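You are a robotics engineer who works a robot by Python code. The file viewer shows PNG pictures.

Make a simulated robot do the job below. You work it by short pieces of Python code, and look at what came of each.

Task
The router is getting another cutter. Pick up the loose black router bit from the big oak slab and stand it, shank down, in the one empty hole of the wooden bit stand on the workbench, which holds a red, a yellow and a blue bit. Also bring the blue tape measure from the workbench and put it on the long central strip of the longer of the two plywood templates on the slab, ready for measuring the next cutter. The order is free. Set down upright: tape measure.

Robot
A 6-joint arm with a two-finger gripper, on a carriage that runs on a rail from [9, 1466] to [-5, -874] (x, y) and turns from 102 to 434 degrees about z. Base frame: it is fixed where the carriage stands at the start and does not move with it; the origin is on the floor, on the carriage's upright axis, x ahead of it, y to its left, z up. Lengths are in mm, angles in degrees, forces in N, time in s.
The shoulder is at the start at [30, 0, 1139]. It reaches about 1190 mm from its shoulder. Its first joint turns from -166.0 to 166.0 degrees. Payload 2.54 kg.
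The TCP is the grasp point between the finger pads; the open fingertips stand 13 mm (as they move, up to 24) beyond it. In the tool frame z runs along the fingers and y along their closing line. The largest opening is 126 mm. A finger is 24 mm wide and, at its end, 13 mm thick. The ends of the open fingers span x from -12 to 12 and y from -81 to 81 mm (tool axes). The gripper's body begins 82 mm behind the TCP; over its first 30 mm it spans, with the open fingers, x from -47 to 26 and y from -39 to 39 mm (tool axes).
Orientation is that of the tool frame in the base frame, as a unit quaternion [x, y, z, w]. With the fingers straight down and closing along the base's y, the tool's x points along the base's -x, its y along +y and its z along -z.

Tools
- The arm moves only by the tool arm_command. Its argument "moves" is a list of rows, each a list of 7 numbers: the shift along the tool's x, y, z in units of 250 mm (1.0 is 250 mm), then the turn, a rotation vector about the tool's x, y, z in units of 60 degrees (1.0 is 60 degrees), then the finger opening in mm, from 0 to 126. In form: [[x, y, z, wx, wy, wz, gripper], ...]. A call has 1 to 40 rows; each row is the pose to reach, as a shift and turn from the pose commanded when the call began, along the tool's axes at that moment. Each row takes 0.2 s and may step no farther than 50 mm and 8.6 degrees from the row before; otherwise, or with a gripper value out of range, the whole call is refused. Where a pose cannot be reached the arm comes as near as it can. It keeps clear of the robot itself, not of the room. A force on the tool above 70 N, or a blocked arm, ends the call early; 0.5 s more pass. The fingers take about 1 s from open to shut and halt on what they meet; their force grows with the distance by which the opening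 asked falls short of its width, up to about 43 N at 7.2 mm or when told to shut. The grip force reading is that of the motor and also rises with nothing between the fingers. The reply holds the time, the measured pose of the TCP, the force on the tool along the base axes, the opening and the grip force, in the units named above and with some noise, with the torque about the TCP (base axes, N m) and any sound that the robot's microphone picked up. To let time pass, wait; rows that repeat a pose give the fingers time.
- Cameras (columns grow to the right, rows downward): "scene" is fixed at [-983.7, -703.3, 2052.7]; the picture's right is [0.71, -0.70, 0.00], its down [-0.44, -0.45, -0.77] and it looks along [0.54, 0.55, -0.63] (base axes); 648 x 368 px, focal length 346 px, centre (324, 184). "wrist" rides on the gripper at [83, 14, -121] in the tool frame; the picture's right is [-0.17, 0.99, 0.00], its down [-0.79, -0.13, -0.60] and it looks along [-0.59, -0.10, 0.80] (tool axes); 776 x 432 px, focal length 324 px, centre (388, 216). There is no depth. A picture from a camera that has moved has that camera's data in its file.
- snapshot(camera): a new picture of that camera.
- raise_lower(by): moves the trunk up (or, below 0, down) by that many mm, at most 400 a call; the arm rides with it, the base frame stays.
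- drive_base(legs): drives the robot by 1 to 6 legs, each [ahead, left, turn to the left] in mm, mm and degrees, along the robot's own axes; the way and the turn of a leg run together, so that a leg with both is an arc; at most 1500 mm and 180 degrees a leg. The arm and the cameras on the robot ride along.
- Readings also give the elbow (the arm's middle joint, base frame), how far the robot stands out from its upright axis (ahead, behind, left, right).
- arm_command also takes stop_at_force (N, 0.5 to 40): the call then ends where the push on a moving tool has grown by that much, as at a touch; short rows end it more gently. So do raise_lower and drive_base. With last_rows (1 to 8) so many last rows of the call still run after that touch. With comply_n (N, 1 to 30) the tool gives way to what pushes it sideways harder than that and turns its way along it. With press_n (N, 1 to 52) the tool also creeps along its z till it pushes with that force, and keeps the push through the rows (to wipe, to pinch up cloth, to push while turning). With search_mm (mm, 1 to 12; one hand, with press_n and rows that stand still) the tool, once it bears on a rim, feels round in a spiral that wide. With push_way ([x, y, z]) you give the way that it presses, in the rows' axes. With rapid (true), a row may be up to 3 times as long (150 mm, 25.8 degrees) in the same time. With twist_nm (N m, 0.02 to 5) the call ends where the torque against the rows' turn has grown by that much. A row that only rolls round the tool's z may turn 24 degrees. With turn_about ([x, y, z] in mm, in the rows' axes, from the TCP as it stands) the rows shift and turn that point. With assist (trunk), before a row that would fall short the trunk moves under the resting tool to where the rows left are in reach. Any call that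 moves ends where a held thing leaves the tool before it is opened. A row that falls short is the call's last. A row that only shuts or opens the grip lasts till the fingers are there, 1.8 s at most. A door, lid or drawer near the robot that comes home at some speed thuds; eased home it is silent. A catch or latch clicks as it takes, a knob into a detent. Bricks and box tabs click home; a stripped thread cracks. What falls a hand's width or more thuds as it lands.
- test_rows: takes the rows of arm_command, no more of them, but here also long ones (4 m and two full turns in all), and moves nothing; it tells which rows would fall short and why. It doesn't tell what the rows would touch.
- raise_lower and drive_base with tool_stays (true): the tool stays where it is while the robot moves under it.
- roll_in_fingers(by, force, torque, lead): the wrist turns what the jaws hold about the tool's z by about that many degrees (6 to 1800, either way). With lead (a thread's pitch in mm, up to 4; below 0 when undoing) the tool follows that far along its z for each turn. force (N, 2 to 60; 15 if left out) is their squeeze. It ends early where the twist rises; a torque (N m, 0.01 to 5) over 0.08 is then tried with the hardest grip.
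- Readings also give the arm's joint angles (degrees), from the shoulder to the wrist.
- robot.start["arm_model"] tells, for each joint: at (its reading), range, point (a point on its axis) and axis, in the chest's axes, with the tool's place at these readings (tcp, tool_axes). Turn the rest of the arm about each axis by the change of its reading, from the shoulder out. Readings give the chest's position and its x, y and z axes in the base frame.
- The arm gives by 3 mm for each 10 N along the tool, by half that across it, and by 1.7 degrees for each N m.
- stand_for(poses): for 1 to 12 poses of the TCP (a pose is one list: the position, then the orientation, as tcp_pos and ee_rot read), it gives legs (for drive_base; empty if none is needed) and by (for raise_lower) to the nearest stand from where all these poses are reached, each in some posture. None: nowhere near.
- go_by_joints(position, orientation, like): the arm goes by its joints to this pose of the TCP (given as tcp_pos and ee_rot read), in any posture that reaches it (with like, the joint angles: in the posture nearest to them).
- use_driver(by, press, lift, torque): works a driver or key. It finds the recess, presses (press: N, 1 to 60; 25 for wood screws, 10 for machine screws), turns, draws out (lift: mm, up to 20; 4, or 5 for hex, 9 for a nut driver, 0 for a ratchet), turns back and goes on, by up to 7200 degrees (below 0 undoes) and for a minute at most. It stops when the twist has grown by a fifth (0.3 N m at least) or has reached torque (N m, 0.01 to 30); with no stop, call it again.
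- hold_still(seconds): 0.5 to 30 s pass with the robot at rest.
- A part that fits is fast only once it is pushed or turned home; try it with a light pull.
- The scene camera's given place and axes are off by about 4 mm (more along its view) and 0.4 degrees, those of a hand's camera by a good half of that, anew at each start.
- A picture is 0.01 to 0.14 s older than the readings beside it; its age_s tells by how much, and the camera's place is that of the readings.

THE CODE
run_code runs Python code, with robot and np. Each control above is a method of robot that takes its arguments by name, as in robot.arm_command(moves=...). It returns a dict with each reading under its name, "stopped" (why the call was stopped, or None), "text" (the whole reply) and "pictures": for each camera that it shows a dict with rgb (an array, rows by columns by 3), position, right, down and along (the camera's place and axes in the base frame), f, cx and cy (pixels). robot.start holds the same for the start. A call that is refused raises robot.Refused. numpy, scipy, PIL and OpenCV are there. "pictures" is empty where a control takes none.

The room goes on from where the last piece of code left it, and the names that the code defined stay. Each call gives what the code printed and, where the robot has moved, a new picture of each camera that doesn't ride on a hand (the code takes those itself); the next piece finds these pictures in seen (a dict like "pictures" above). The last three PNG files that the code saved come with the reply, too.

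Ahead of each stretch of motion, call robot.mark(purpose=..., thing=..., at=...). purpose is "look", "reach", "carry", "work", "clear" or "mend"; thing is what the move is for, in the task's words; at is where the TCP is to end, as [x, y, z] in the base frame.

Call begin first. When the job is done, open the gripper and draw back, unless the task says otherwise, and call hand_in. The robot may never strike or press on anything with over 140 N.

Request:
begin()

```text
The code runs in /workdir/runs/start0.
time_s: 0.0
tcp_pos: [-279.1, 293.6, 1131.8]
ee_rot: [0.0, 1.0, 0.0, 0.0]
force: [-0.1, 0.7, 0.2]
moment: [0.0, -0.02, -0.01]
opening: 124.6
gripper_force: 0.0
joint angles: [-136.7, -3.0, 0.0, 121.9, 0.0, 90.0, 136.7]
elbow: [46.7, -17.8, 1583.1]
trunk travel left (down, up): [-359.0, 131.0]
robot x, y, heading: [0.4, 1.3, 0.2]
stands out: [238.0, 390.0, 1697.0, 1105.0]
chest position: [-0.3, 0.2, 1138.8]
chest axes: [[1.0, 0.0, 0.0], [0.0, 1.0, 0.0], [0.0, 0.0, 1.0]]
at 0 s; pictures: scene
```

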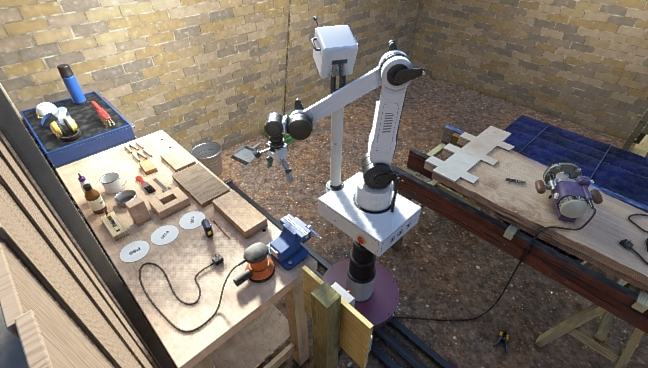

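```python
import pprint
from PIL import Image
s=robot.start
for k,v in s.items():
    if k!='pictures': print(k, v)
for k,p in s['pictures'].items():
    print(k,{a:b for a,b in p.items() if a!='rgb'})
def save(p,name,box=None,sc=1):
    im=Image.fromarray(np.asarray(p['rgb']).astype(np.uint8))
    if box: im=im.crop(box)
    im=im.resize((int(im.width*sc),int(im.height*sc)),Image.LANCZOS)
    im.save(name)
sc0=s['pictures']['scene']
save(sc0,'a.png',(40,110,340,340),5)
save(sc0,'b.png',(400,100,648,280),6)
w=robot.snapshot(camera='wrist')
print(w.keys())
w0=w['pictures']['wrist']
print({a:b for a,b in w0.items() if a!='rgb'})
save(w0,'c.png',None,2)
```

```text
stopped None
text time_s: 0.0
tcp_pos: [-279.1, 293.6, 1131.8]
ee_rot: [0.0, 1.0, 0.0, 0.0]
force: [-0.1, 0.7, 0.2]
moment: [0.0, -0.02, -0.01]
opening: 124.6
gripper_force: 0.0
joint angles: [-136.7, -3.0, 0.0, 121.9, 0.0, 90.0, 136.7]
elbow: [46.7, -17.8, 1583.1]
trunk travel left (down, up): [-359.0, 131.0]
robot x, y, heading: [0.4, 1.3, 0.2]
stands out: [238.0, 390.0, 1697.0, 1105.0]
chest position: [-0.3, 0.2, 1138.8]
chest axes: [[1.0, 0.0, 0.0], [0.0, 1.0, 0.0], [0.0, 0.0, 1.0]]
time_s 0.0
tcp_pos [-279.1, 293.6, 1131.8]
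ee_rot [0.0, 1.0, 0.0, 0.0]
force [-0.1, 0.7, 0.2]
moment [0.0, -0.02, -0.01]
opening 124.6
gripper_force 0.0
joint angles [-136.7, -3.0, 0.0, 121.9, 0.0, 90.0, 136.7]
elbow [46.7, -17.8, 1583.1]
trunk travel left (down, up) [-359.0, 131.0]
robot x, y, heading [0.4, 1.3, 0.2]
stands out [238.0, 390.0, 1697.0, 1105.0]
chest position [-0.3, 0.2, 1138.8]
chest axes [[1.0, 0.0, 0.0], [0.0, 1.0, 0.0], [0.0, 0.0, 1.0]]
arm_model {'at': [-136.69, -3.04, 0.0, 121.86, 0.01, 89.96, 136.68], 'range': [[-164.0, 164.0], [-52.0, 84.0], [0.0, 0.0], [28.0, 167.0], [-164.0, 164.0], [-115.0, 115.0], [-172.0, 172.0]], 'point': [[30.0, 0.0, -178.0], [30.0, 0.0, 0.0], [35.2, -4.9, 134.0], [47.3, -16.3, 446.6], [-207.9, 224.2, 228.7], [-280.6, 292.8, 228.7], [-280.7, 292.9, 163.7]], 'axis': [[0.0, 0.0, -1.0], [0.0, 0.0, 0.0], [0.0, 0.0, 0.0], [0.0, 0.0, 0.0], [-0.7277, 0.6859, 0.0], [-0.6859, -0.7277, 0.0002], [-0.0006, 0.0003, -1.0]], 'slides': [False, False, False, False, False, False, False], 'tcp': [-280.8, 292.9, -7.0], 'tool_axes': [[-1.0, -0.0001, 0.0006], [-0.0001, 1.0, 0.0003], [-0.0006, 0.0003, -1.0]]}
scene {'position': array([-983.7, -703.3, 2052.7]), 'right': array([ 0.712 , -0.7022,  0.    ]), 'down': array([-0.4449, -0.4511, -0.7736]), 'along': array([ 0.5433,  0.5508, -0.6336]), 'f': 346.2, 'cx': 324.0, 'cy': 184.0, 'age_s': 0.094}
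wrist {'position': array([-364. ,  306.7, 1252.8]), 'right': array([1.668e-01, 9.860e-01, 6.000e-04]), 'down': array([ 0.7909, -0.1341,  0.5971]), 'along': array([ 0.5888, -0.0991, -0.8022]), 'f': 324.5, 'cx': 388.0, 'cy': 216.0, 'age_s': 0.093}
dict_keys(['stopped', 'text', 'taken', 'pictures'])
{'position': array([-364. ,  306.7, 1252.8]), 'right': array([1.668e-01, 9.860e-01, 6.000e-04]), 'down': array([ 0.7909, -0.1341,  0.5971]), 'along': array([ 0.5888, -0.0991, -0.8022]), 'f': 324.5, 'cx': 388.0, 'cy': 216.0, 'age_s': 0.093}
at 0 s; pictures: a.png, b.png, c.png
```

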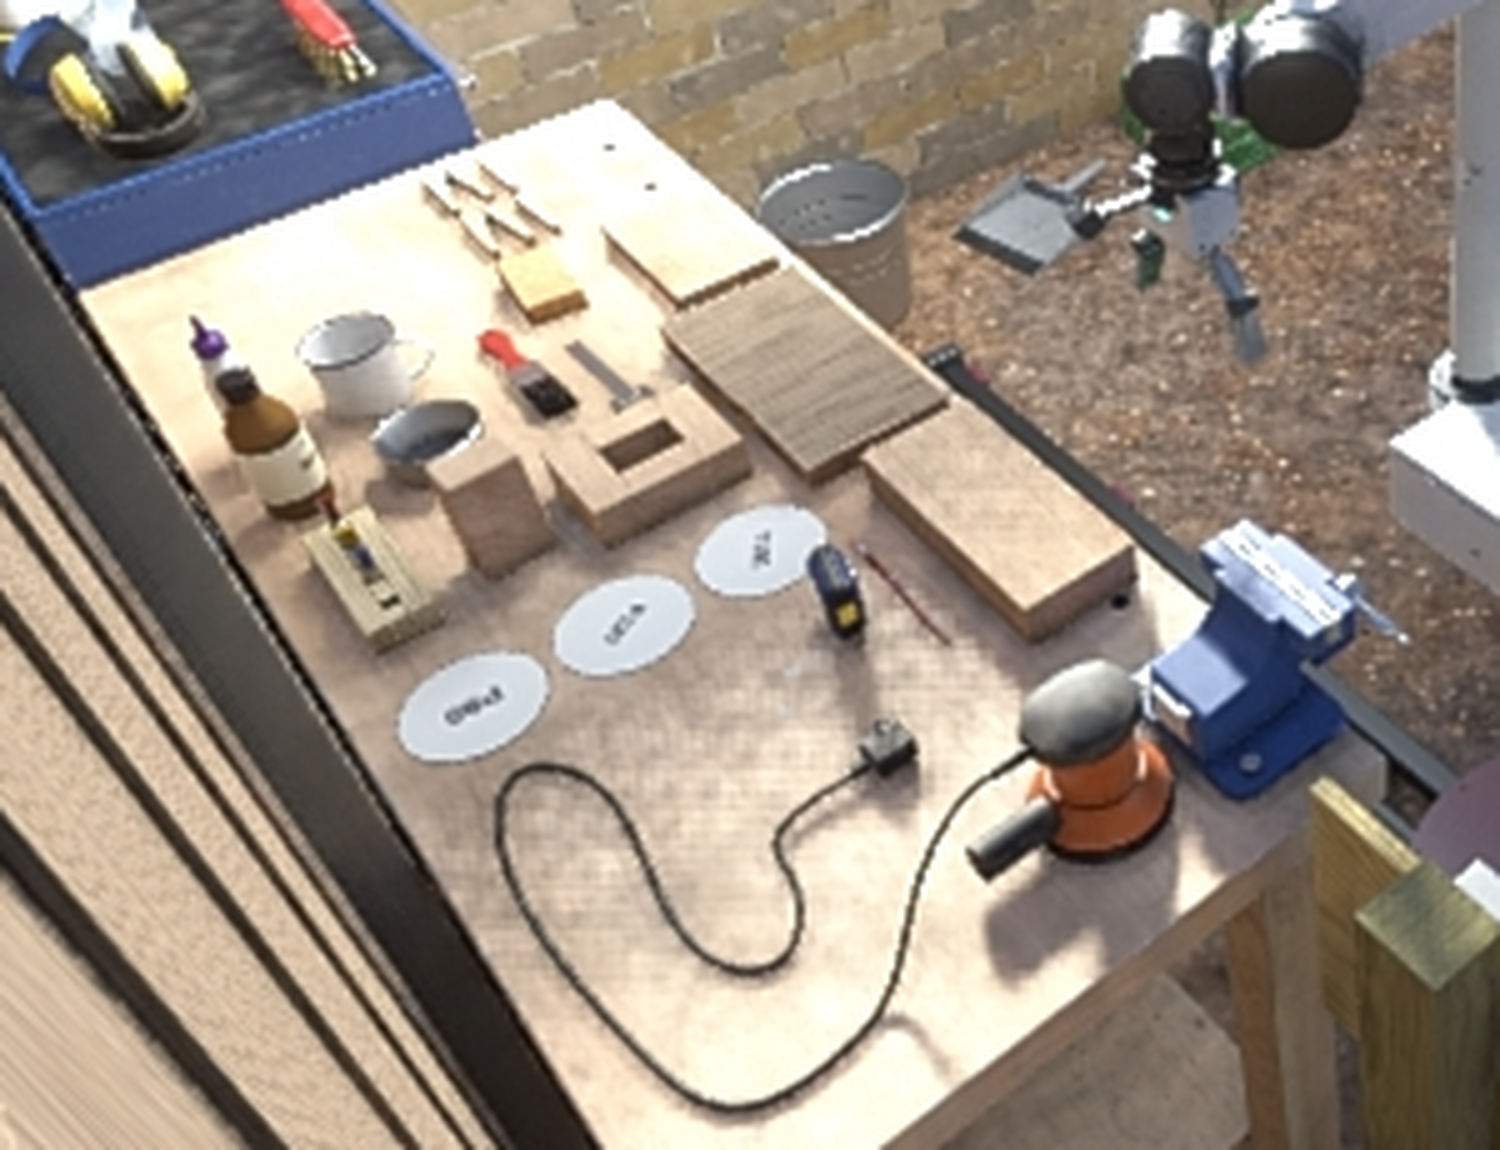

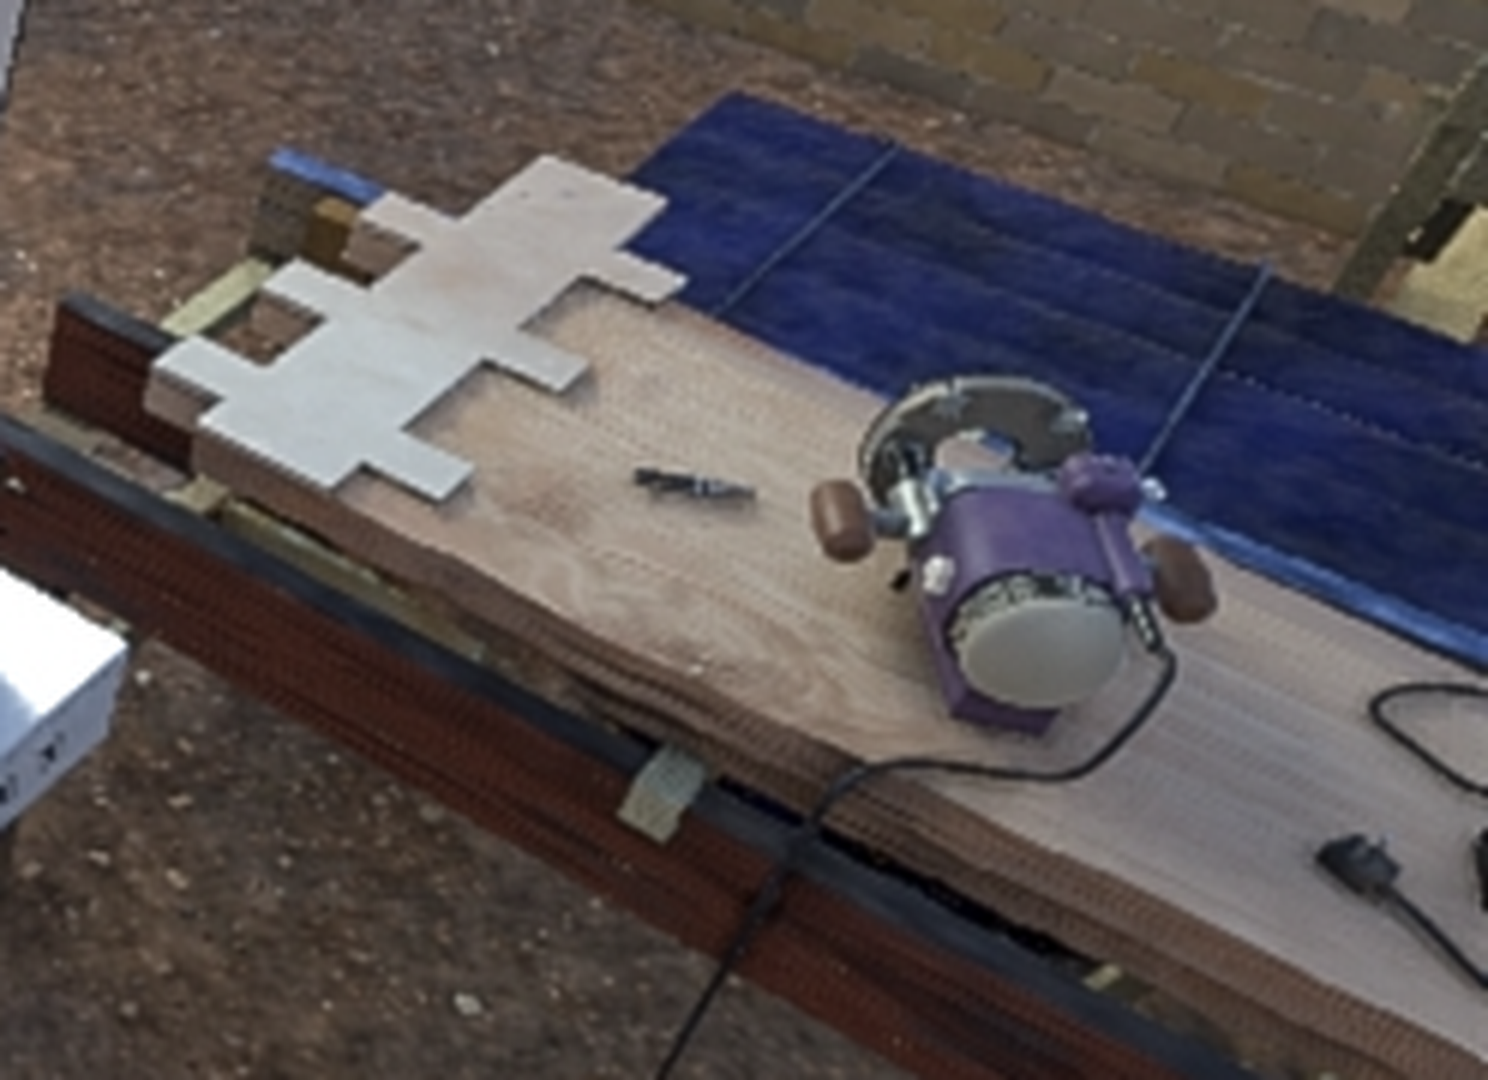

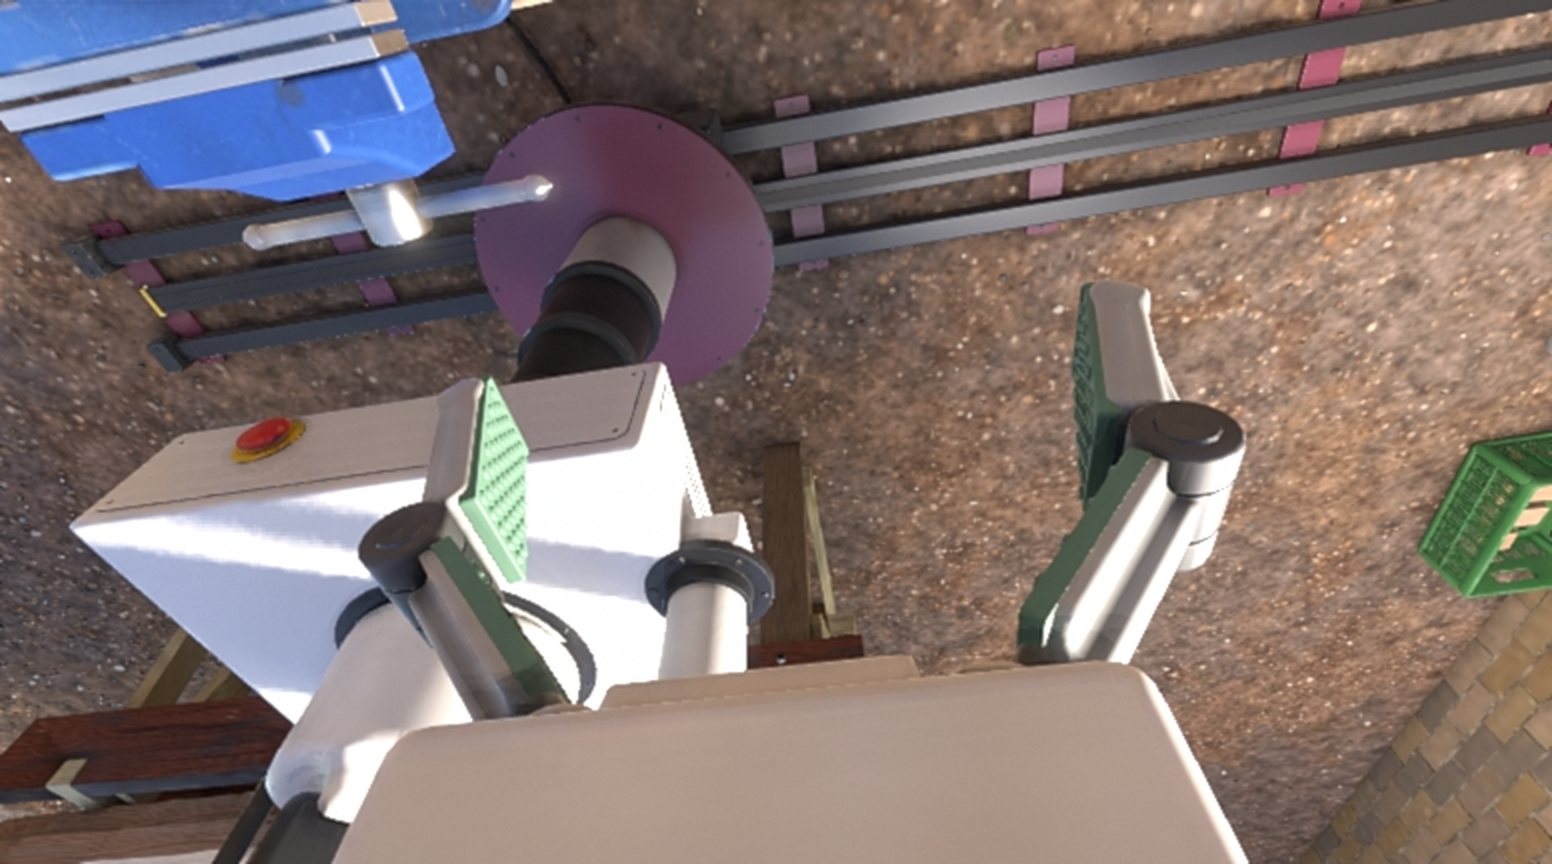

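```python
from scipy.spatial.transform import Rotation as R
import cv2
def ray(p,u,v):
    d=np.array(p['along'])+np.array(p['right'])*(u-p['cx'])/p['f']+np.array(p['down'])*(v-p['cy'])/p['f']
    return np.array(p['position'],float), d/np.linalg.norm(d)
def onz(p,u,v,z):
    o,d=ray(p,u,v); return o+d*(z-o[2])/d[2]
def proj(p,X):
    d=np.array(X,float)-p['position']; z=d@p['along']
    return np.array([p['cx']+p['f']*(d@p['right'])/z, p['cy']+p['f']*(d@p['down'])/z])
def tri(*obs):
    A=np.zeros((3,3));b=np.zeros(3);rs=[]
    for p,u,v in obs:
        o,d=ray(p,u,v);M=np.eye(3)-np.outer(d,d);A+=M;b+=M@o;rs.append((o,M))
    X=np.linalg.solve(A,b)
    return X,[round(float(np.linalg.norm(M@(X-o))),1) for o,M in rs]
np.set_printoptions(precision=1,suppress=True)
A=lambda x,y:(40+x/5,110+y/5)
B=lambda x,y:(400+x/6,100+y/6)
print('vise handle end1',tri((sc0,*A(1345,582)),(w0,540/2,188/2)))
print('vise handle end2',tri((sc0,*A(1402,637)),(w0,257/2,237/2)))
for z in (750,800,850,900):
    print(z,'tape',onz(sc0,*A(845,630),z),'stand',onz(sc0,*A(385,620),z),'corner',onz(sc0,*A(1385,770),z),onz(sc0,*A(610,100),z),onz(sc0,*A(80,290),z))
for z in (650,700,750,800,850):
    print(z,'bit',onz(sc0,*B(640,478),z),onz(sc0,*B(755,492),z),'templ',onz(sc0,*B(265,455),z),onz(sc0,*B(605,180),z),'router',onz(sc0,*B(1000,700),z))
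save(sc0,'a.png',(90,190,230,260),10)
save(sc0,'b.png',(548,120,648,300),7)
save(sc0,'c.png',(230,0,440,368),3)
```

```text
vise handle end1 (array([-262.2,  148.9,  874.7]), [17.5, 17.5])
vise handle end2 (array([-289.5,   25.7,  929. ]), [2.8, 2.8])
750 tape [-566.8  541.2  750. ] stand [-890.5  879.4  750. ] corner [-300.4   35.6  750. ] [-273.8 1708.8  750. ] [-956.1 1726.8  750. ]
800 tape [-582.8  493.4  800. ] stand [-894.1  818.6  800. ] corner [-326.6    7.2  800. ] [-301.  1616.2  800. ] [-957.1 1633.5  800. ]
850 tape [-598.8  445.7  850. ] stand [-897.7  757.9  850. ] corner [-352.9  -21.2  850. ] [-328.3 1523.6  850. ] [-958.2 1540.2  850. ]
900 tape [-614.8  397.9  900. ] stand [-901.2  697.1  900. ] corner [-379.1  -49.5  900. ] [-355.5 1431.   900. ] [-959.2 1447.   900. ]
650 bit [1094.9 -285.3  650. ] [1158.8 -382.2  650. ] templ [842.   20.9 650. ] [1686.3   14.5  650. ] router [1002.2 -671.5  650. ]
700 bit [1020.8 -300.2  700. ] [1082.5 -393.6  700. ] templ [777.   -4.9 700. ] [1591.2  -11.1  700. ] router [ 931.4 -672.6  700. ]
750 bit [ 946.7 -315.1  750. ] [1006.1 -405.1  750. ] templ [711.9 -30.7 750. ] [1496.   -36.7  750. ] router [ 860.7 -673.7  750. ]
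800 bit [ 872.6 -330.   800. ] [ 929.7 -416.5  800. ] templ [646.8 -56.5 800. ] [1400.8  -62.2  800. ] router [ 789.9 -674.9  800. ]
850 bit [ 798.5 -344.9  850. ] [ 853.4 -428.   850. ] templ [581.7 -82.3 850. ] [1305.6  -87.8  850. ] router [ 719.1 -676.   850. ]
at 0 s; pictures: a.png, b.png, c.png
```

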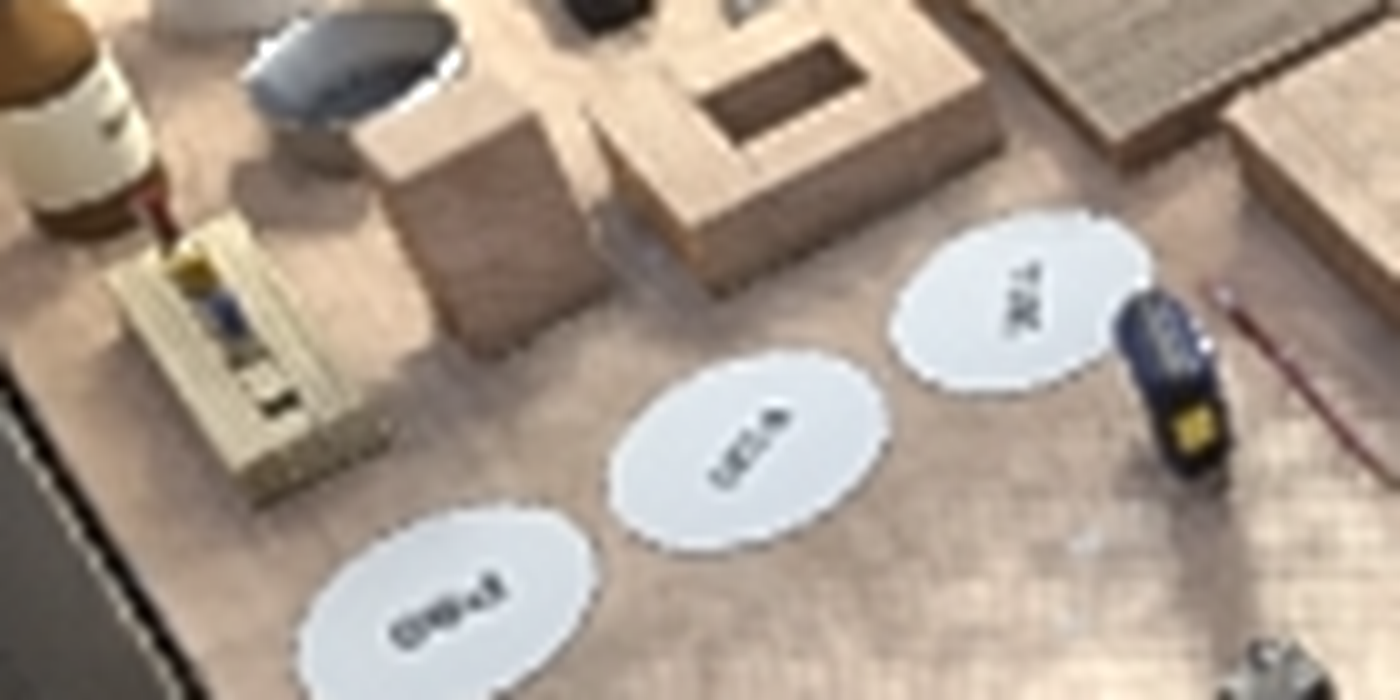

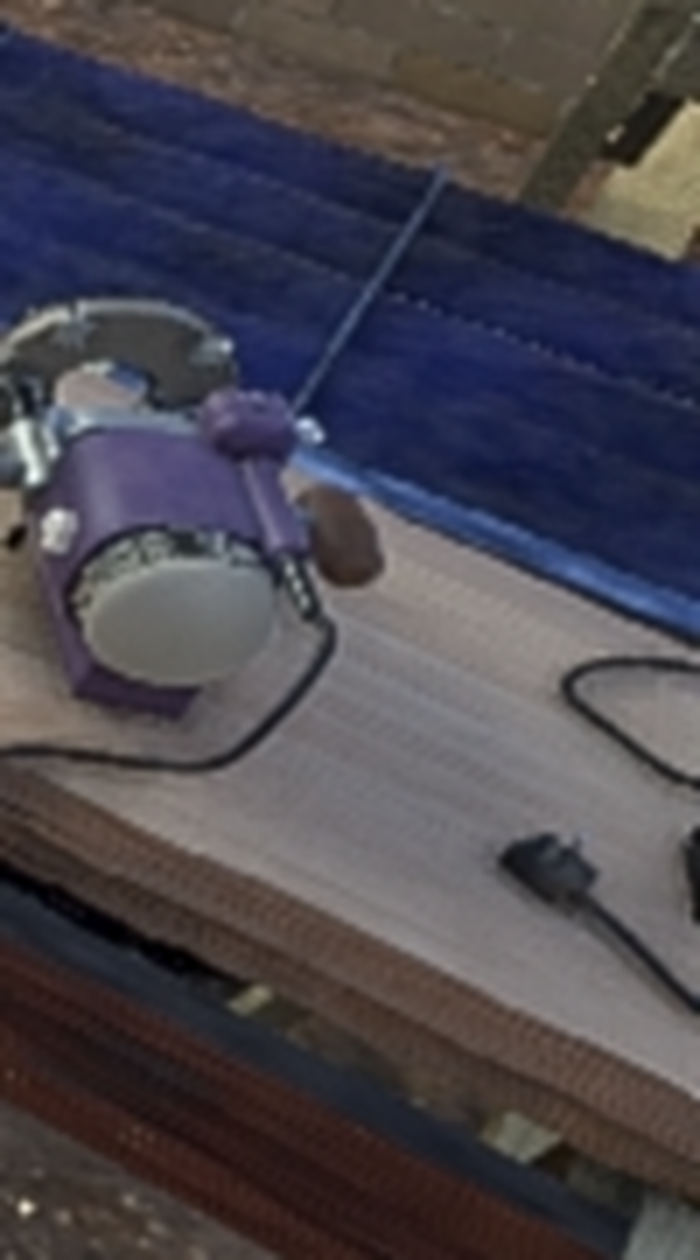

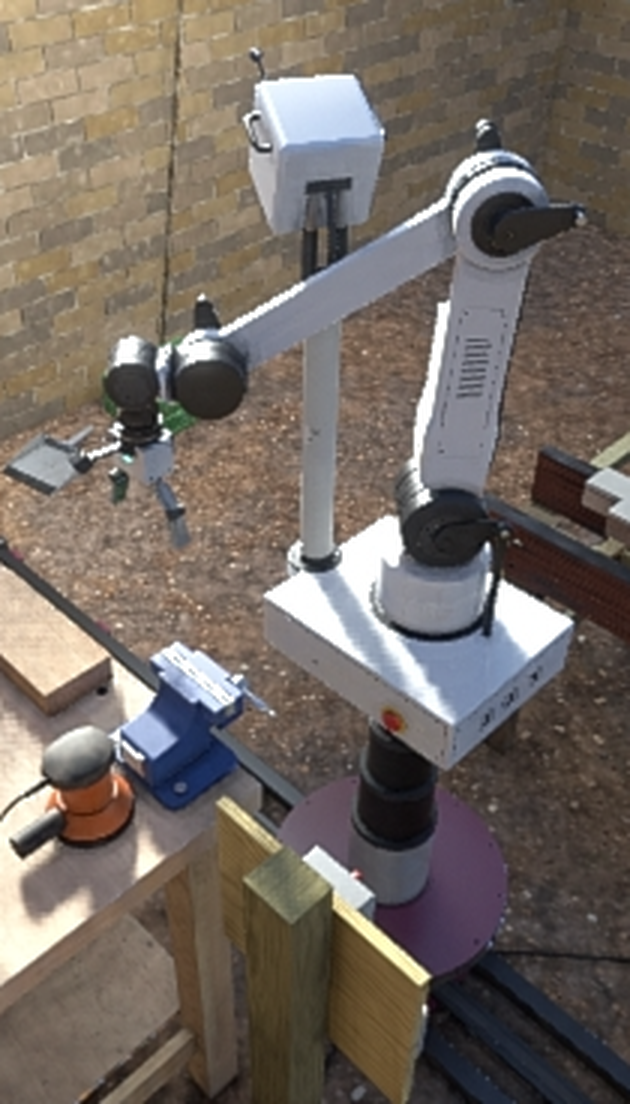

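```python
C=lambda x,y:(230+x/3,y/3)
print('box corner -x,-y top',tri((sc0,*C(455,728)),(w0,75/2,527/2)))
print('box corner -x,+y top',tri((sc0,*C(266,596)),(w0,660/2,452/2)))
print('box corner -x,+y bot',tri((sc0,*C(266,636)),(w0,662/2,365/2)))
print('box corner -x,-y bot',tri((sc0,*C(447,768)),(w0,182/2,436/2)))
print('estop',tri((sc0,*C(393,719)),(w0,266/2,436/2)))
print('mast base',tri((sc0,*C(316,556)),(w0,710/2,590/2)))
print('vise jaw',tri((sc0,*A(1245,522)),(w0,405/2,40/2)))
print('other corner',onz(sc0,*C(573,622),961))
D=lambda x,y:(90+x/10,190+y/10)
for z in (900,920): print(onz(sc0,*D(1152,300),z),onz(sc0,*D(1180,385),z))
print('stand top',[onz(sc0,*D(*q),890) for q in [(105,272),(228,210),(350,405),(240,468)]],'hole',onz(sc0,*D(280,405),890))
def Rdown(yaw):  # tool x heading, fingers down
    a=np.radians(yaw); x=np.array([np.cos(a),np.sin(a),0]); z=np.array([0,0,-1.]); return R.from_matrix(np.c_[x,np.cross(z,x),z])
for pose in ([-600,450,890,*Rdown(270).as_quat()],[800,-57,850,*Rdown(120).as_quat()]):
    print(robot.stand_for(poses=[list(map(float,pose))])['text'])
```

```text
box corner -x,-y top (array([-142.7, -190. ,  953.6]), [1.6, 1.6])
box corner -x,+y top (array([-133.3,  196.9,  945.9]), [1.9, 1.9])
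box corner -x,+y bot (array([-144.7,  189.8,  867. ]), [5.2, 5.2])
box corner -x,-y bot (array([-143.8, -186.4,  862.2]), [4.1, 4.1])
estop (array([-151.9,  -88.2,  894.7]), [4.2, 4.2])
mast base (array([-13.7, 201.4, 955.4]), [2.8, 2.8])
vise jaw (array([-348.7,  173.4,  999.9]), [13.4, 13.4])
other corner [ 151.1 -188.   961. ]
[-575.7  499.1  900. ] [-594.4  441.6  900. ]
[-582.8  478.3  920. ] [-601.2  421.8  920. ]
stand top [array([-916.4,  875.1,  890. ]), array([-859.3,  878.4,  890. ]), array([-866.6,  705.9,  890. ]), array([-916.3,  701.3,  890. ])] hole [-889.3  728.3  890. ]
legs: []
by: 0.0
legs: []
by: 0.0
at 0 s; pictures: scene
```

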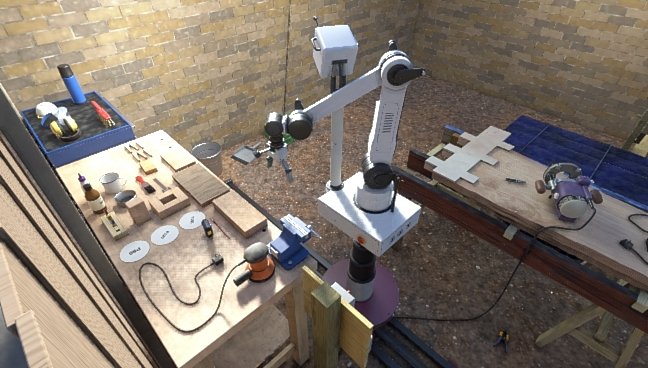

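```python
from scipy.spatial.transform import Slerp
from scipy.interpolate import CubicSpline, PchipInterpolator
R0=R.from_quat(s['ee_rot']); P0=np.array(s['tcp_pos'])
CAMP=R0.inv().apply(w0['position']-P0); CAMA={k:R0.inv().apply(w0[k]) for k in('right','down','along')}
def camat(P,Rr):
    d=dict(position=np.array(P)+Rr.apply(CAMP),f=w0['f'],cx=w0['cx'],cy=w0['cy'])
    for k in CAMA: d[k]=Rr.apply(CAMA[k])
    return d
st=dict(P=P0.copy(),R=R0,g=125.0,last=s)
def sync(r):
    st['P']=np.array(r['tcp_pos'],float); st['R']=R.from_quat(r['ee_rot']); st['last']=r
def plan(wps,vmax=42.,wmax=7.5,ease=True,minrows=2):
    """wps: list of (P,R,g); smooth path from the commanded pose; gives absolute poses"""
    Ps=[st['P']]+[np.array(w[0],float) for w in wps]; Rs=[st['R']]+[w[1] for w in wps]; gs=[st['g']]+[w[2] for w in wps]
    d=[max(np.linalg.norm(Ps[i+1]-Ps[i])/vmax,np.degrees((Rs[i].inv()*Rs[i+1]).magnitude())/wmax,1e-3) for i in range(len(wps))]
    t=np.r_[0,np.cumsum(d)]
    fp=PchipInterpolator(t,np.array(Ps)) if len(wps)>1 else (lambda x:Ps[0]+np.outer(x/t[-1],Ps[1]-Ps[0]))
    fr=Slerp(t,R.concatenate(Rs))
    n=max(minrows,int(np.ceil(t[-1])))
    while True:
        v=np.ones(n)
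        if ease and n>=4:
            v[0]=v[-1]=0.4; v[1]=v[-2]=0.8
        tt=np.clip(np.cumsum(v)/v.sum()*t[-1],0,t[-1])
        PP=fp(tt); RR=fr(tt); G=np.interp(tt,t,gs)
        dp=np.linalg.norm(np.diff(np.vstack([Ps[0],PP]),axis=0),axis=1).max()
        al=R.concatenate([Rs[0]]+[RR[i] for i in range(n)]); dr=np.degrees((al[:-1].inv()*al[1:]).magnitude()).max()
        if dp<=min(49,vmax*1.1) and dr<=min(8.4,wmax*1.1): break
        n+=1
    return [(PP[i],RR[i],float(G[i])) for i in range(n)]
def rows(poses):
    Ri=st['R'].inv()
    return [[*map(float,Ri.apply(P-st['P'])/250),*map(float,(Ri*Rr).as_rotvec(degrees=True)/60),float(g)] for P,Rr,g in poses]
def brief(r):
    print({k:r.get(k) for k in('stopped','time_s','tcp_pos','ee_rot','force','moment','opening','gripper_force','joint angles','robot x, y, heading')})
def run(poses,**kw):
    r=robot.arm_command(moves=rows(poses),**kw)
    P,Rr,g=poses[-1]
    if r['stopped'] or np.linalg.norm(P-np.array(r['tcp_pos']))>8: sync(r); print(r['text'])
    else: st.update(P=np.array(P,float),R=Rr,last=r); brief(r)
    st['g']=g
    return r
def snap(cam='wrist'): return robot.snapshot(camera=cam)['pictures'][cam]
for P,y in (([-590,450,1040],252),([-590,450,1080],258),([-590,450,1100],262)):
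    c=camat(P,Rdown(y)); print(P,y,[proj(c,X) for X in([-590,460,900],[-889,728,890],[-889,870,940])])
pl=plan([([-590,450,1070],Rdown(256),90)])
print(len(pl),robot.test_rows(moves=rows(pl))['text'])
```

```text
[-590, 450, 1040] 252 [array([395. , 118.6]), array([772.5, 209.6]), array([793.9, 325.5])]
[-590, 450, 1080] 258 [array([393.2, 103.6]), array([705.7, 217.8]), array([716.6, 320.5])]
[-590, 450, 1100] 262 [array([392.2,  97.2]), array([673.1, 224.6]), array([678.2, 321.1])]
11 every row is in reach
at 0 s; pictures: scene
```

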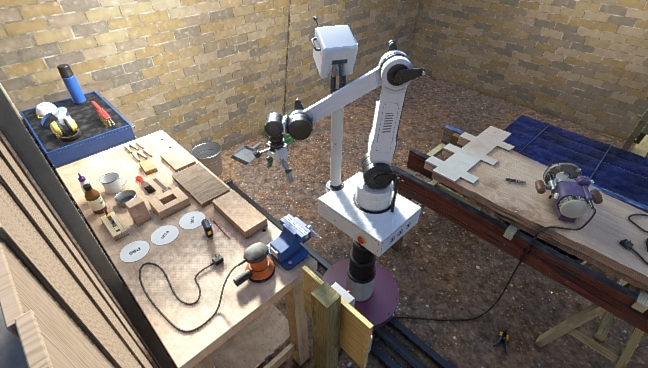

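```python
robot.mark(purpose='reach',thing='blue tape measure',at=[-590,450,890])
r=run(plan([([-590,450,1065],Rdown(255),85)]))
w1=snap(); save(w1,'a.png',None,2)
print({a:b for a,b in w1.items() if a!='rgb'})
```

```text
{'stopped': None, 'time_s': 3.1, 'tcp_pos': [-592.6, 449.9, 1065.4], 'ee_rot': [-0.609, 0.793, -0.001, 0.001], 'force': [-0.6, 0.0, -0.5], 'moment': [0.0, -0.04, 0.02], 'opening': 83.2, 'gripper_force': 0.1, 'joint angles': [-144.3, 41.3, 0.0, 115.0, -0.1, 90.1, 69.3], 'robot x, y, heading': [0.4, 1.3, 0.2]}
{'position': array([-630.3,  371.9, 1185.3]), 'right': array([-0.9,  0.4, -0. ]), 'down': array([0.3, 0.7, 0.6]), 'along': array([ 0.2,  0.5, -0.8]), 'f': 324.5, 'cx': 388.0, 'cy': 216.0, 'age_s': 0.099}
at 3 s; pictures: scene, a.png
```

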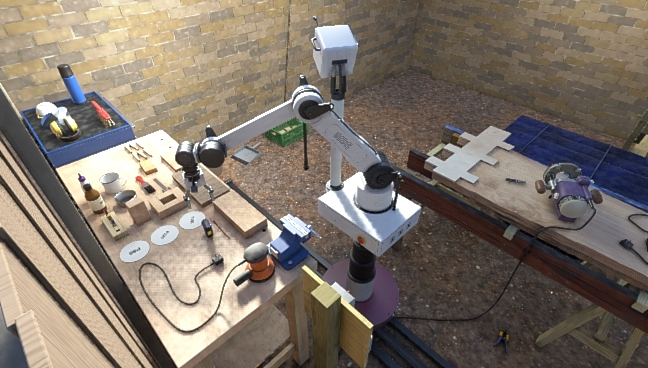

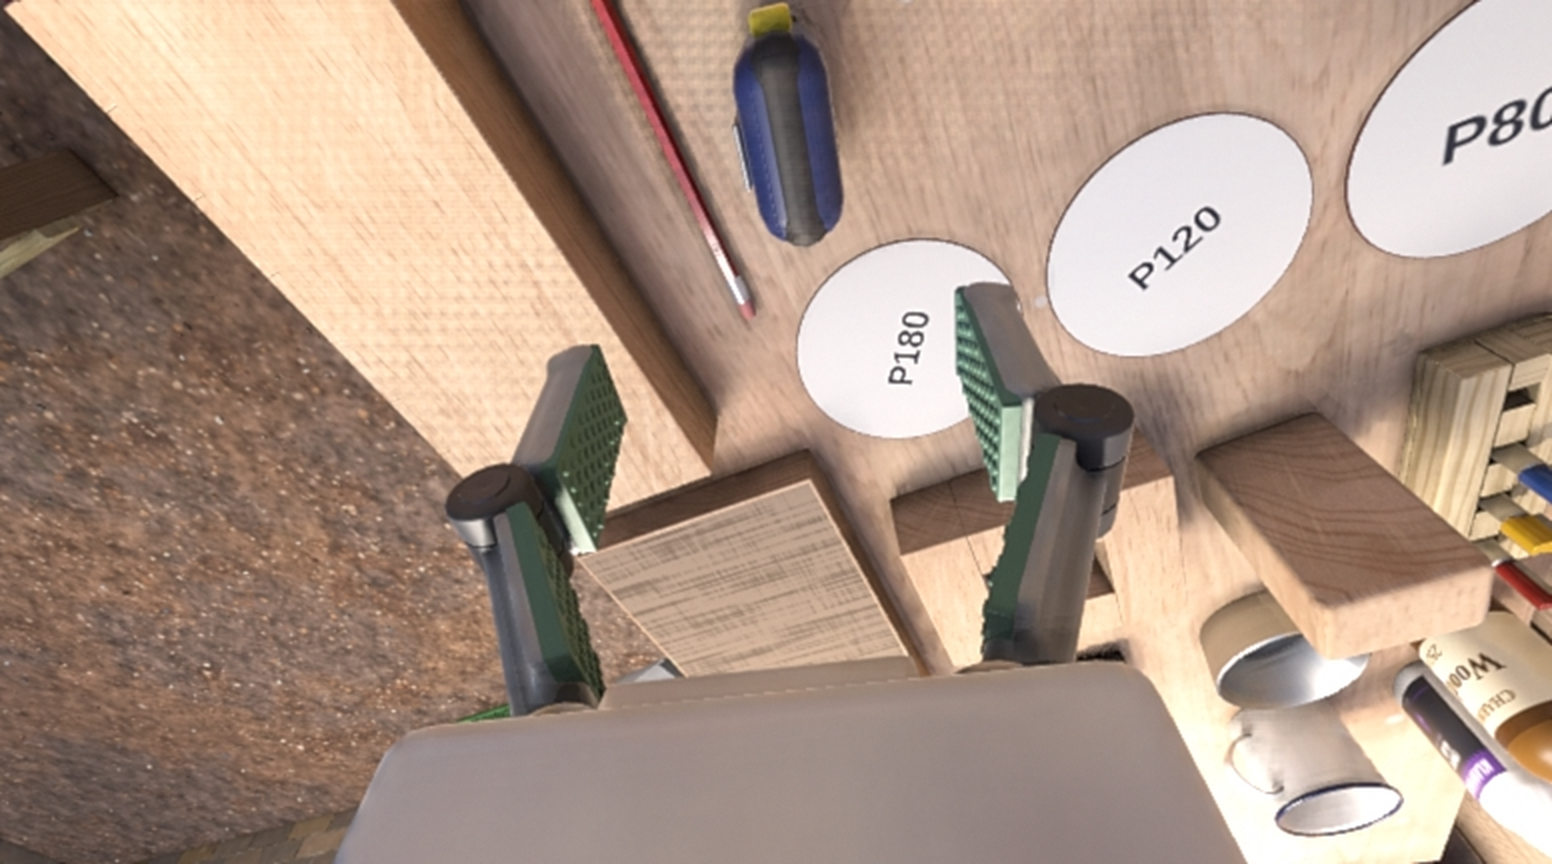

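```python
W=lambda x,y:(x/2,y/2)
print('P180',tri((sc0,*D(1022,301)),(w1,*W(908,340))))
print('P120',tri((sc0,*D(749,450)),(w1,*W(1176,243))))
print('pencil end',tri((sc0,*D(1210,287)),(w1,*W(749,315))))
print('hole',tri((sc0,*D(280,405)),(w1,*W(1522,388))))
print('stand corner',tri((sc0,*D(350,405)),(w1,*W(1462,378))))
print('block top',tri((sc0,*D(532,108)),(w1,*W(1335,658))),tri((sc0,*D(532,108)),(w1,*W(1325,605))))
print('tape yellow',tri((sc0,*D(1194,427)),(w1,*W(770,18))))
save(w1,'a.png',(330,0,460,140),7)
save(w1,'b.png',(660,130,776,330),6)
save(sc0,'c.png',(195,210,225,245),24)
```

```text
P180 (array([-623.1,  534.9,  907.3]), [2.1, 2.1])
P120 (array([-750.9,  545.4,  896.2]), [0.2, 0.2])
pencil end (array([-551.7,  500.4,  887.9]), [4.1, 4.1])
hole (array([-891.8,  684.8,  919.5]), [4.5, 4.5])
stand corner (array([-868.9,  671.3,  913.4]), [3.9, 3.9])
block top (array([-748.9,  690.7, 1015. ]), [5.9, 5.9]) (array([-752. ,  685. , 1006.1]), [5.1, 5.1])
tape yellow (array([-616.7,  386.8,  929.5]), [3.8, 3.8])
at 3 s; pictures: a.png, b.png, c.png
```

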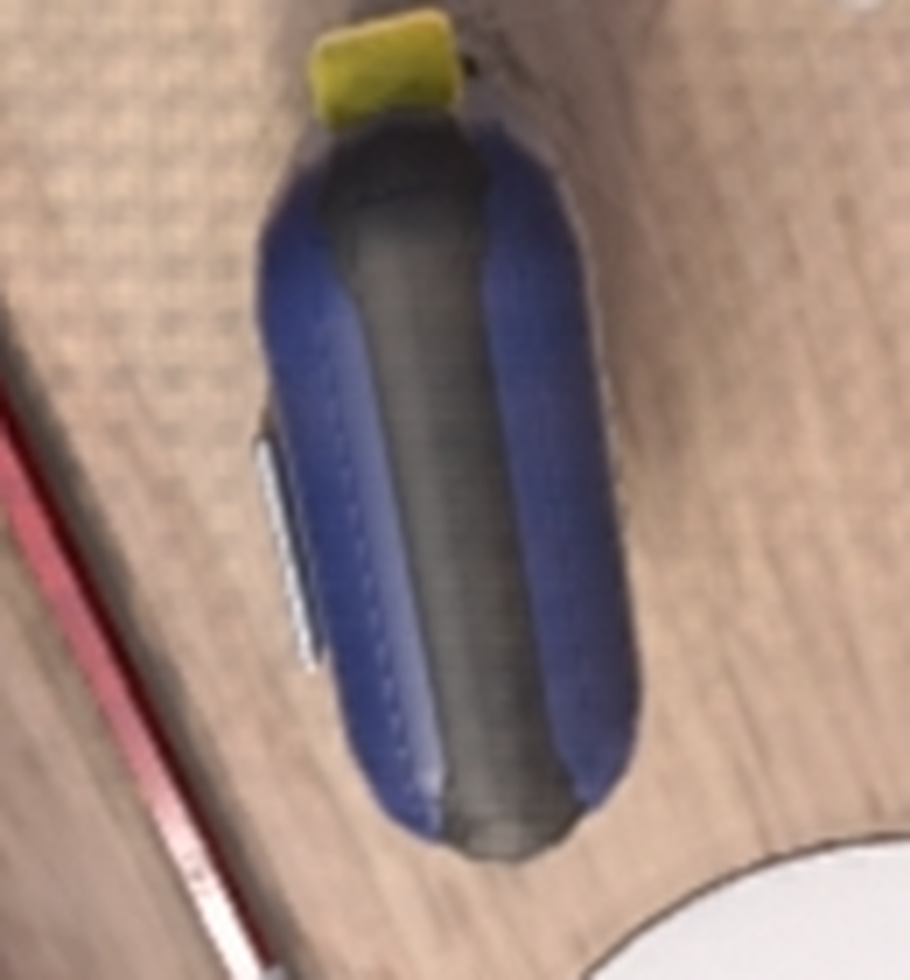

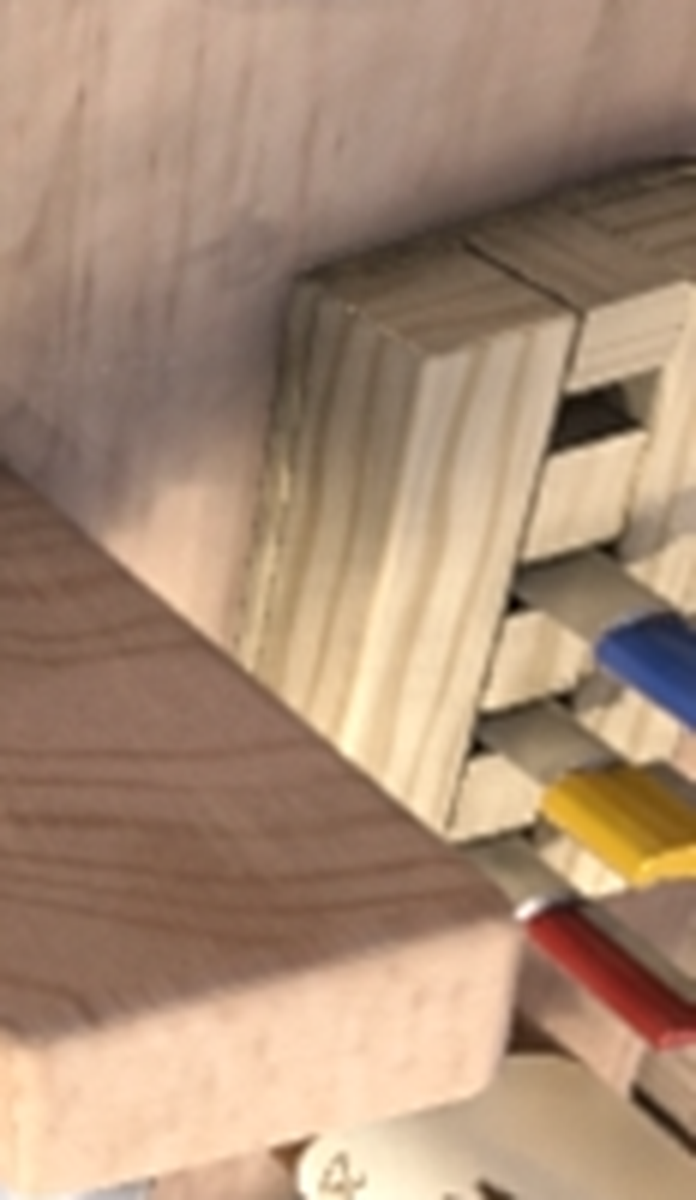

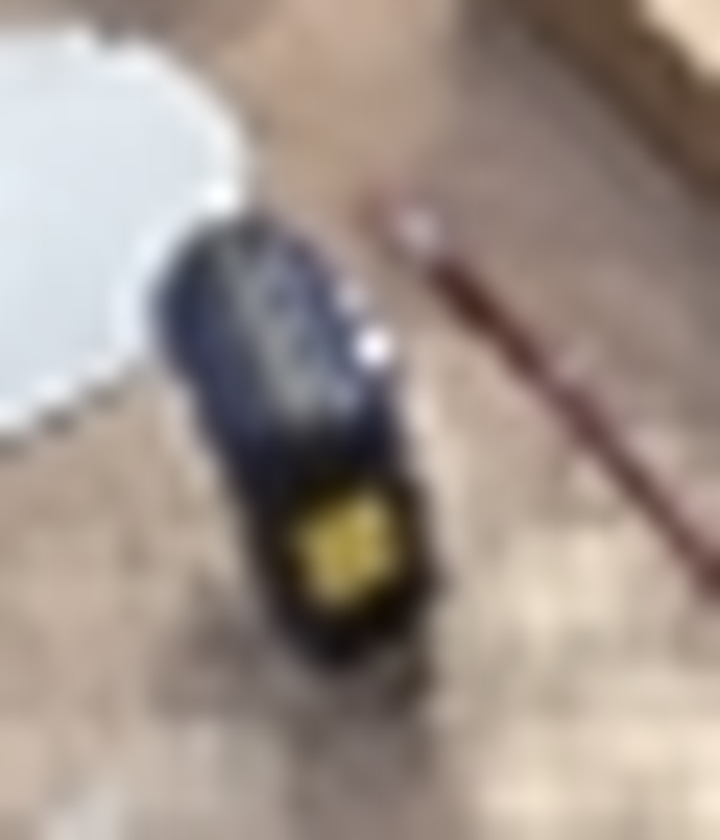

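```python
def blob(p,u,v,tol):
    im=np.asarray(p['rgb']).astype(np.uint8).copy()
    m=np.zeros((im.shape[0]+2,im.shape[1]+2),np.uint8)
    cv2.floodFill(im,m,(int(u),int(v)),0,(tol,)*3,(tol,)*3,4|cv2.FLOODFILL_FIXED_RANGE|cv2.FLOODFILL_MASK_ONLY|(255<<8))
    cs,_=cv2.findContours(m[1:-1,1:-1],cv2.RETR_EXTERNAL,cv2.CHAIN_APPROX_NONE)
    return max(cs,key=len)[:,0,:]+0.5
def circ(pts):
    A_=np.c_[2*pts[:,0],2*pts[:,1],np.ones(len(pts))]; x=np.linalg.lstsq(A_,(pts[:,:2]**2).sum(1),rcond=None)[0]
    return x[:2],2*np.sqrt(x[2]+x[0]**2+x[1]**2)
cw=blob(w1,600,80,18); cs=blob(sc0,158,238,22)
for z in (870,880,890,900):
    print(z,circ(np.array([onz(w1,u,v,z) for u,v in cw])),circ(np.array([onz(sc0,u,v,z) for u,v in cs])))
T=lambda x,y:(330+x/7,y/7)
for z in (935,945,955):
    a,b=onz(w1,*T(420,280),z),onz(w1,*T(490,720),z)
    print(z,a,b,np.degrees(np.arctan2(*(b-a)[1::-1])),'ends',onz(w1,*T(400,110),z-10),onz(w1,*T(510,860),z-10),'sides',onz(w1,*T(295,520),z-10),onz(w1,*T(617,480),z-10))
S=lambda x,y:(195+x/24,210+y/24)
print('top mid',tri((sc0,*S(290,335)),(w1,*T(460,520))))
print('clip',tri((sc0,*S(362,322)),(w1,*T(288,552))))
```

```text
870 (array([-761.1,  564.2]), np.float64(121.30133915729795)) (array([-744.8,  575.2]), np.float64(113.42037042942924))
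880 (array([-756.9,  558.1]), np.float64(117.45416696706938)) (array([-746.8,  564.4]), np.float64(112.46137516074285))
890 (array([-752.8,  552. ]), np.float64(113.6069947768686)) (array([-748.9,  553.6]), np.float64(111.5023798920471))
900 (array([-748.6,  545.9]), np.float64(109.7598225866476)) (array([-750.9,  542.8]), np.float64(110.54338462333331))
935 [-616.1  405.3  935. ] [-605.5  447.3  935. ] 75.8233444320397 ends [-619.8  392.4  925. ] [-600.2  466.3  925. ] sides [-593.8  422.   925. ] [-626.8  432.6  925. ]
945 [-616.6  404.   945. ] [-606.5  444.3  945. ] 75.82334443203975 ends [-620.2  391.6  935. ] [-601.3  462.7  935. ] sides [-595.2  420.1  935. ] [-627.   430.3  935. ]
955 [-617.2  402.6  955. ] [-607.4  441.3  955. ] 75.82334443203966 ends [-620.6  390.8  945. ] [-602.5  459.1  945. ] sides [-596.6  418.1  945. ] [-627.1  428.   945. ]
top mid (array([-605.8,  422. ,  949.3]), [6.4, 6.4])
clip (array([-590.6,  419.9,  943.6]), [3.9, 3.9])
at 3 s; pictures: none, as the robot has not moved
```

```python
robot.mark(purpose='reach',thing='blue tape measure',at=[-610,424,930])
r=run(plan([([-609,425,985],Rdown(255.8),72),([-609,424,930],Rdown(255.8),72)],vmax=30))
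w2=snap(); save(w2,'a.png',None,2)
```

```text
{'stopped': None, 'time_s': 4.8, 'tcp_pos': [-610.2, 423.2, 931.2], 'ee_rot': [-0.613, 0.79, 0.0, 0.001], 'force': [-0.3, 0.0, 0.0], 'moment': [0.01, 0.01, 0.03], 'opening': 70.7, 'gripper_force': 0.9, 'joint angles': [-146.6, 50.5, 0.0, 128.3, -0.1, 90.1, 71.0], 'robot x, y, heading': [0.4, 1.3, 0.2]}
at 5 s; pictures: scene, a.png
```

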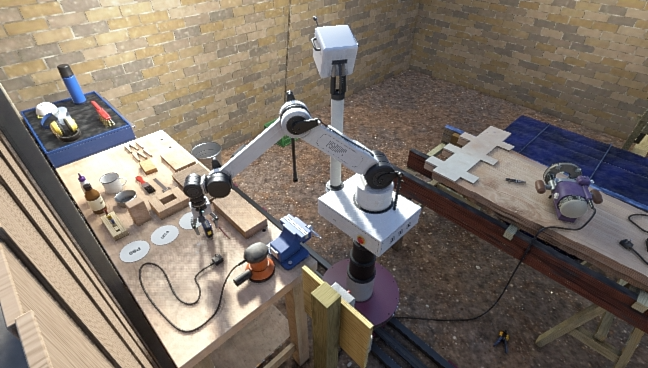

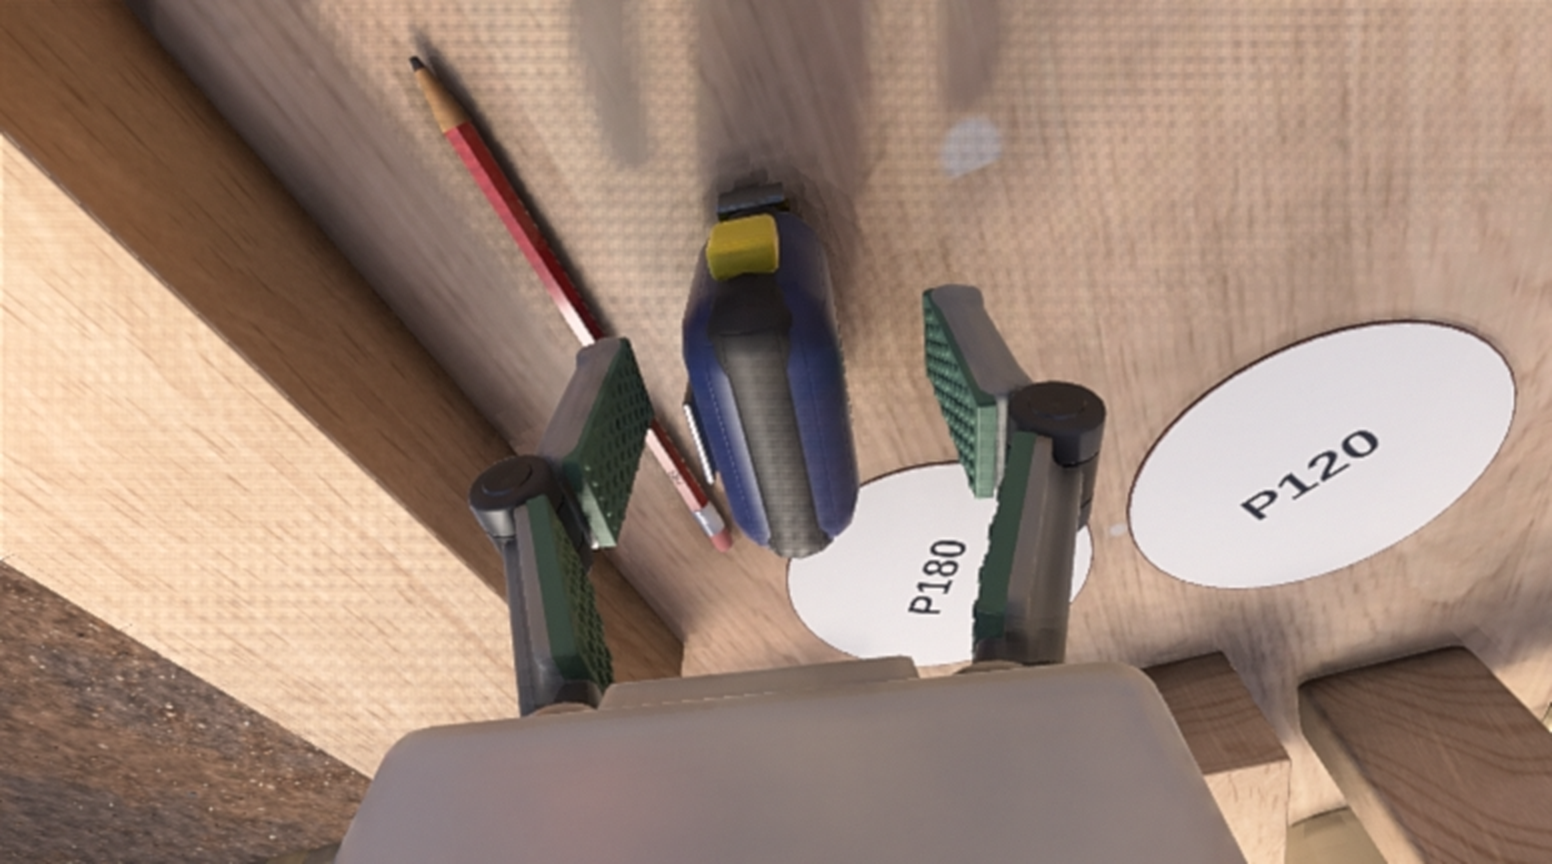

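```python
def intool(X,r=None):
    r=r or st['last']; return R.from_quat(r['ee_rot']).inv().apply(np.array(X)-r['tcp_pos'])
for n,a,b in [('P120',W(1176,243),W(1310,473)),('P180',W(908,340),W(937,577)),('spot',W(1039,301),W(1117,530)),('pencil',W(749,318),W(724,548)),
  ('clip1',T(262,440),W(686,405)),('clip2',T(314,668),W(711,482)),('yellow',T(385,70),W(742,245)),('dark edge',T(405,228),W(752,335))]:
    X,e=tri((w1,*a),(w2,*b)); print(n,X,e,intool(X))
for z in (935,945):
    print([intool(onz(w2,*W(*q),z)) for q in [(684,335),(720,490),(845,370),(858,490)]])
```

```text
P120 [-755.6  554.   882.6] [1.1, 1.1] [-90.5 173.4  48.5]
P180 [-624.2  547.1  888.9] [0.2, 0.2] [-116.5   44.4   42.4]
spot [-691.4  557.9  881.2] [0.2, 0.2] [-110.2  112.1   50. ]
pencil [-554.8  504.1  884.8] [0.5, 0.5] [-92.  -33.6  46.6]
clip1 [-596.3  411.5  938.6] [0.4, 0.4] [  7.9 -16.4  -7.3]
clip2 [-590.9  433.8  937.7] [0.1, 0.1] [-15.  -16.   -6.4]
yellow [-620.1  388.7  926.4] [0.2, 0.2] [35.8  1.   4.7]
dark edge [-617.4  399.9  942.9] [0.4, 0.4] [ 24.3   1.2 -11.8]
[array([ 22.4, -13.2,  -3.8]), array([-20.2, -15.1,  -3.7]), array([ 8.7, 18.3, -3.8]), array([-25.7,  18. ,  -3.8])]
[array([ 27.4, -10.7, -13.8]), array([-11.5, -12.4, -13.8]), array([ 14.9,  18.1, -13.8]), array([-16.6,  17.8, -13.8])]
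at 5 s; pictures: none, as the robot has not moved
```

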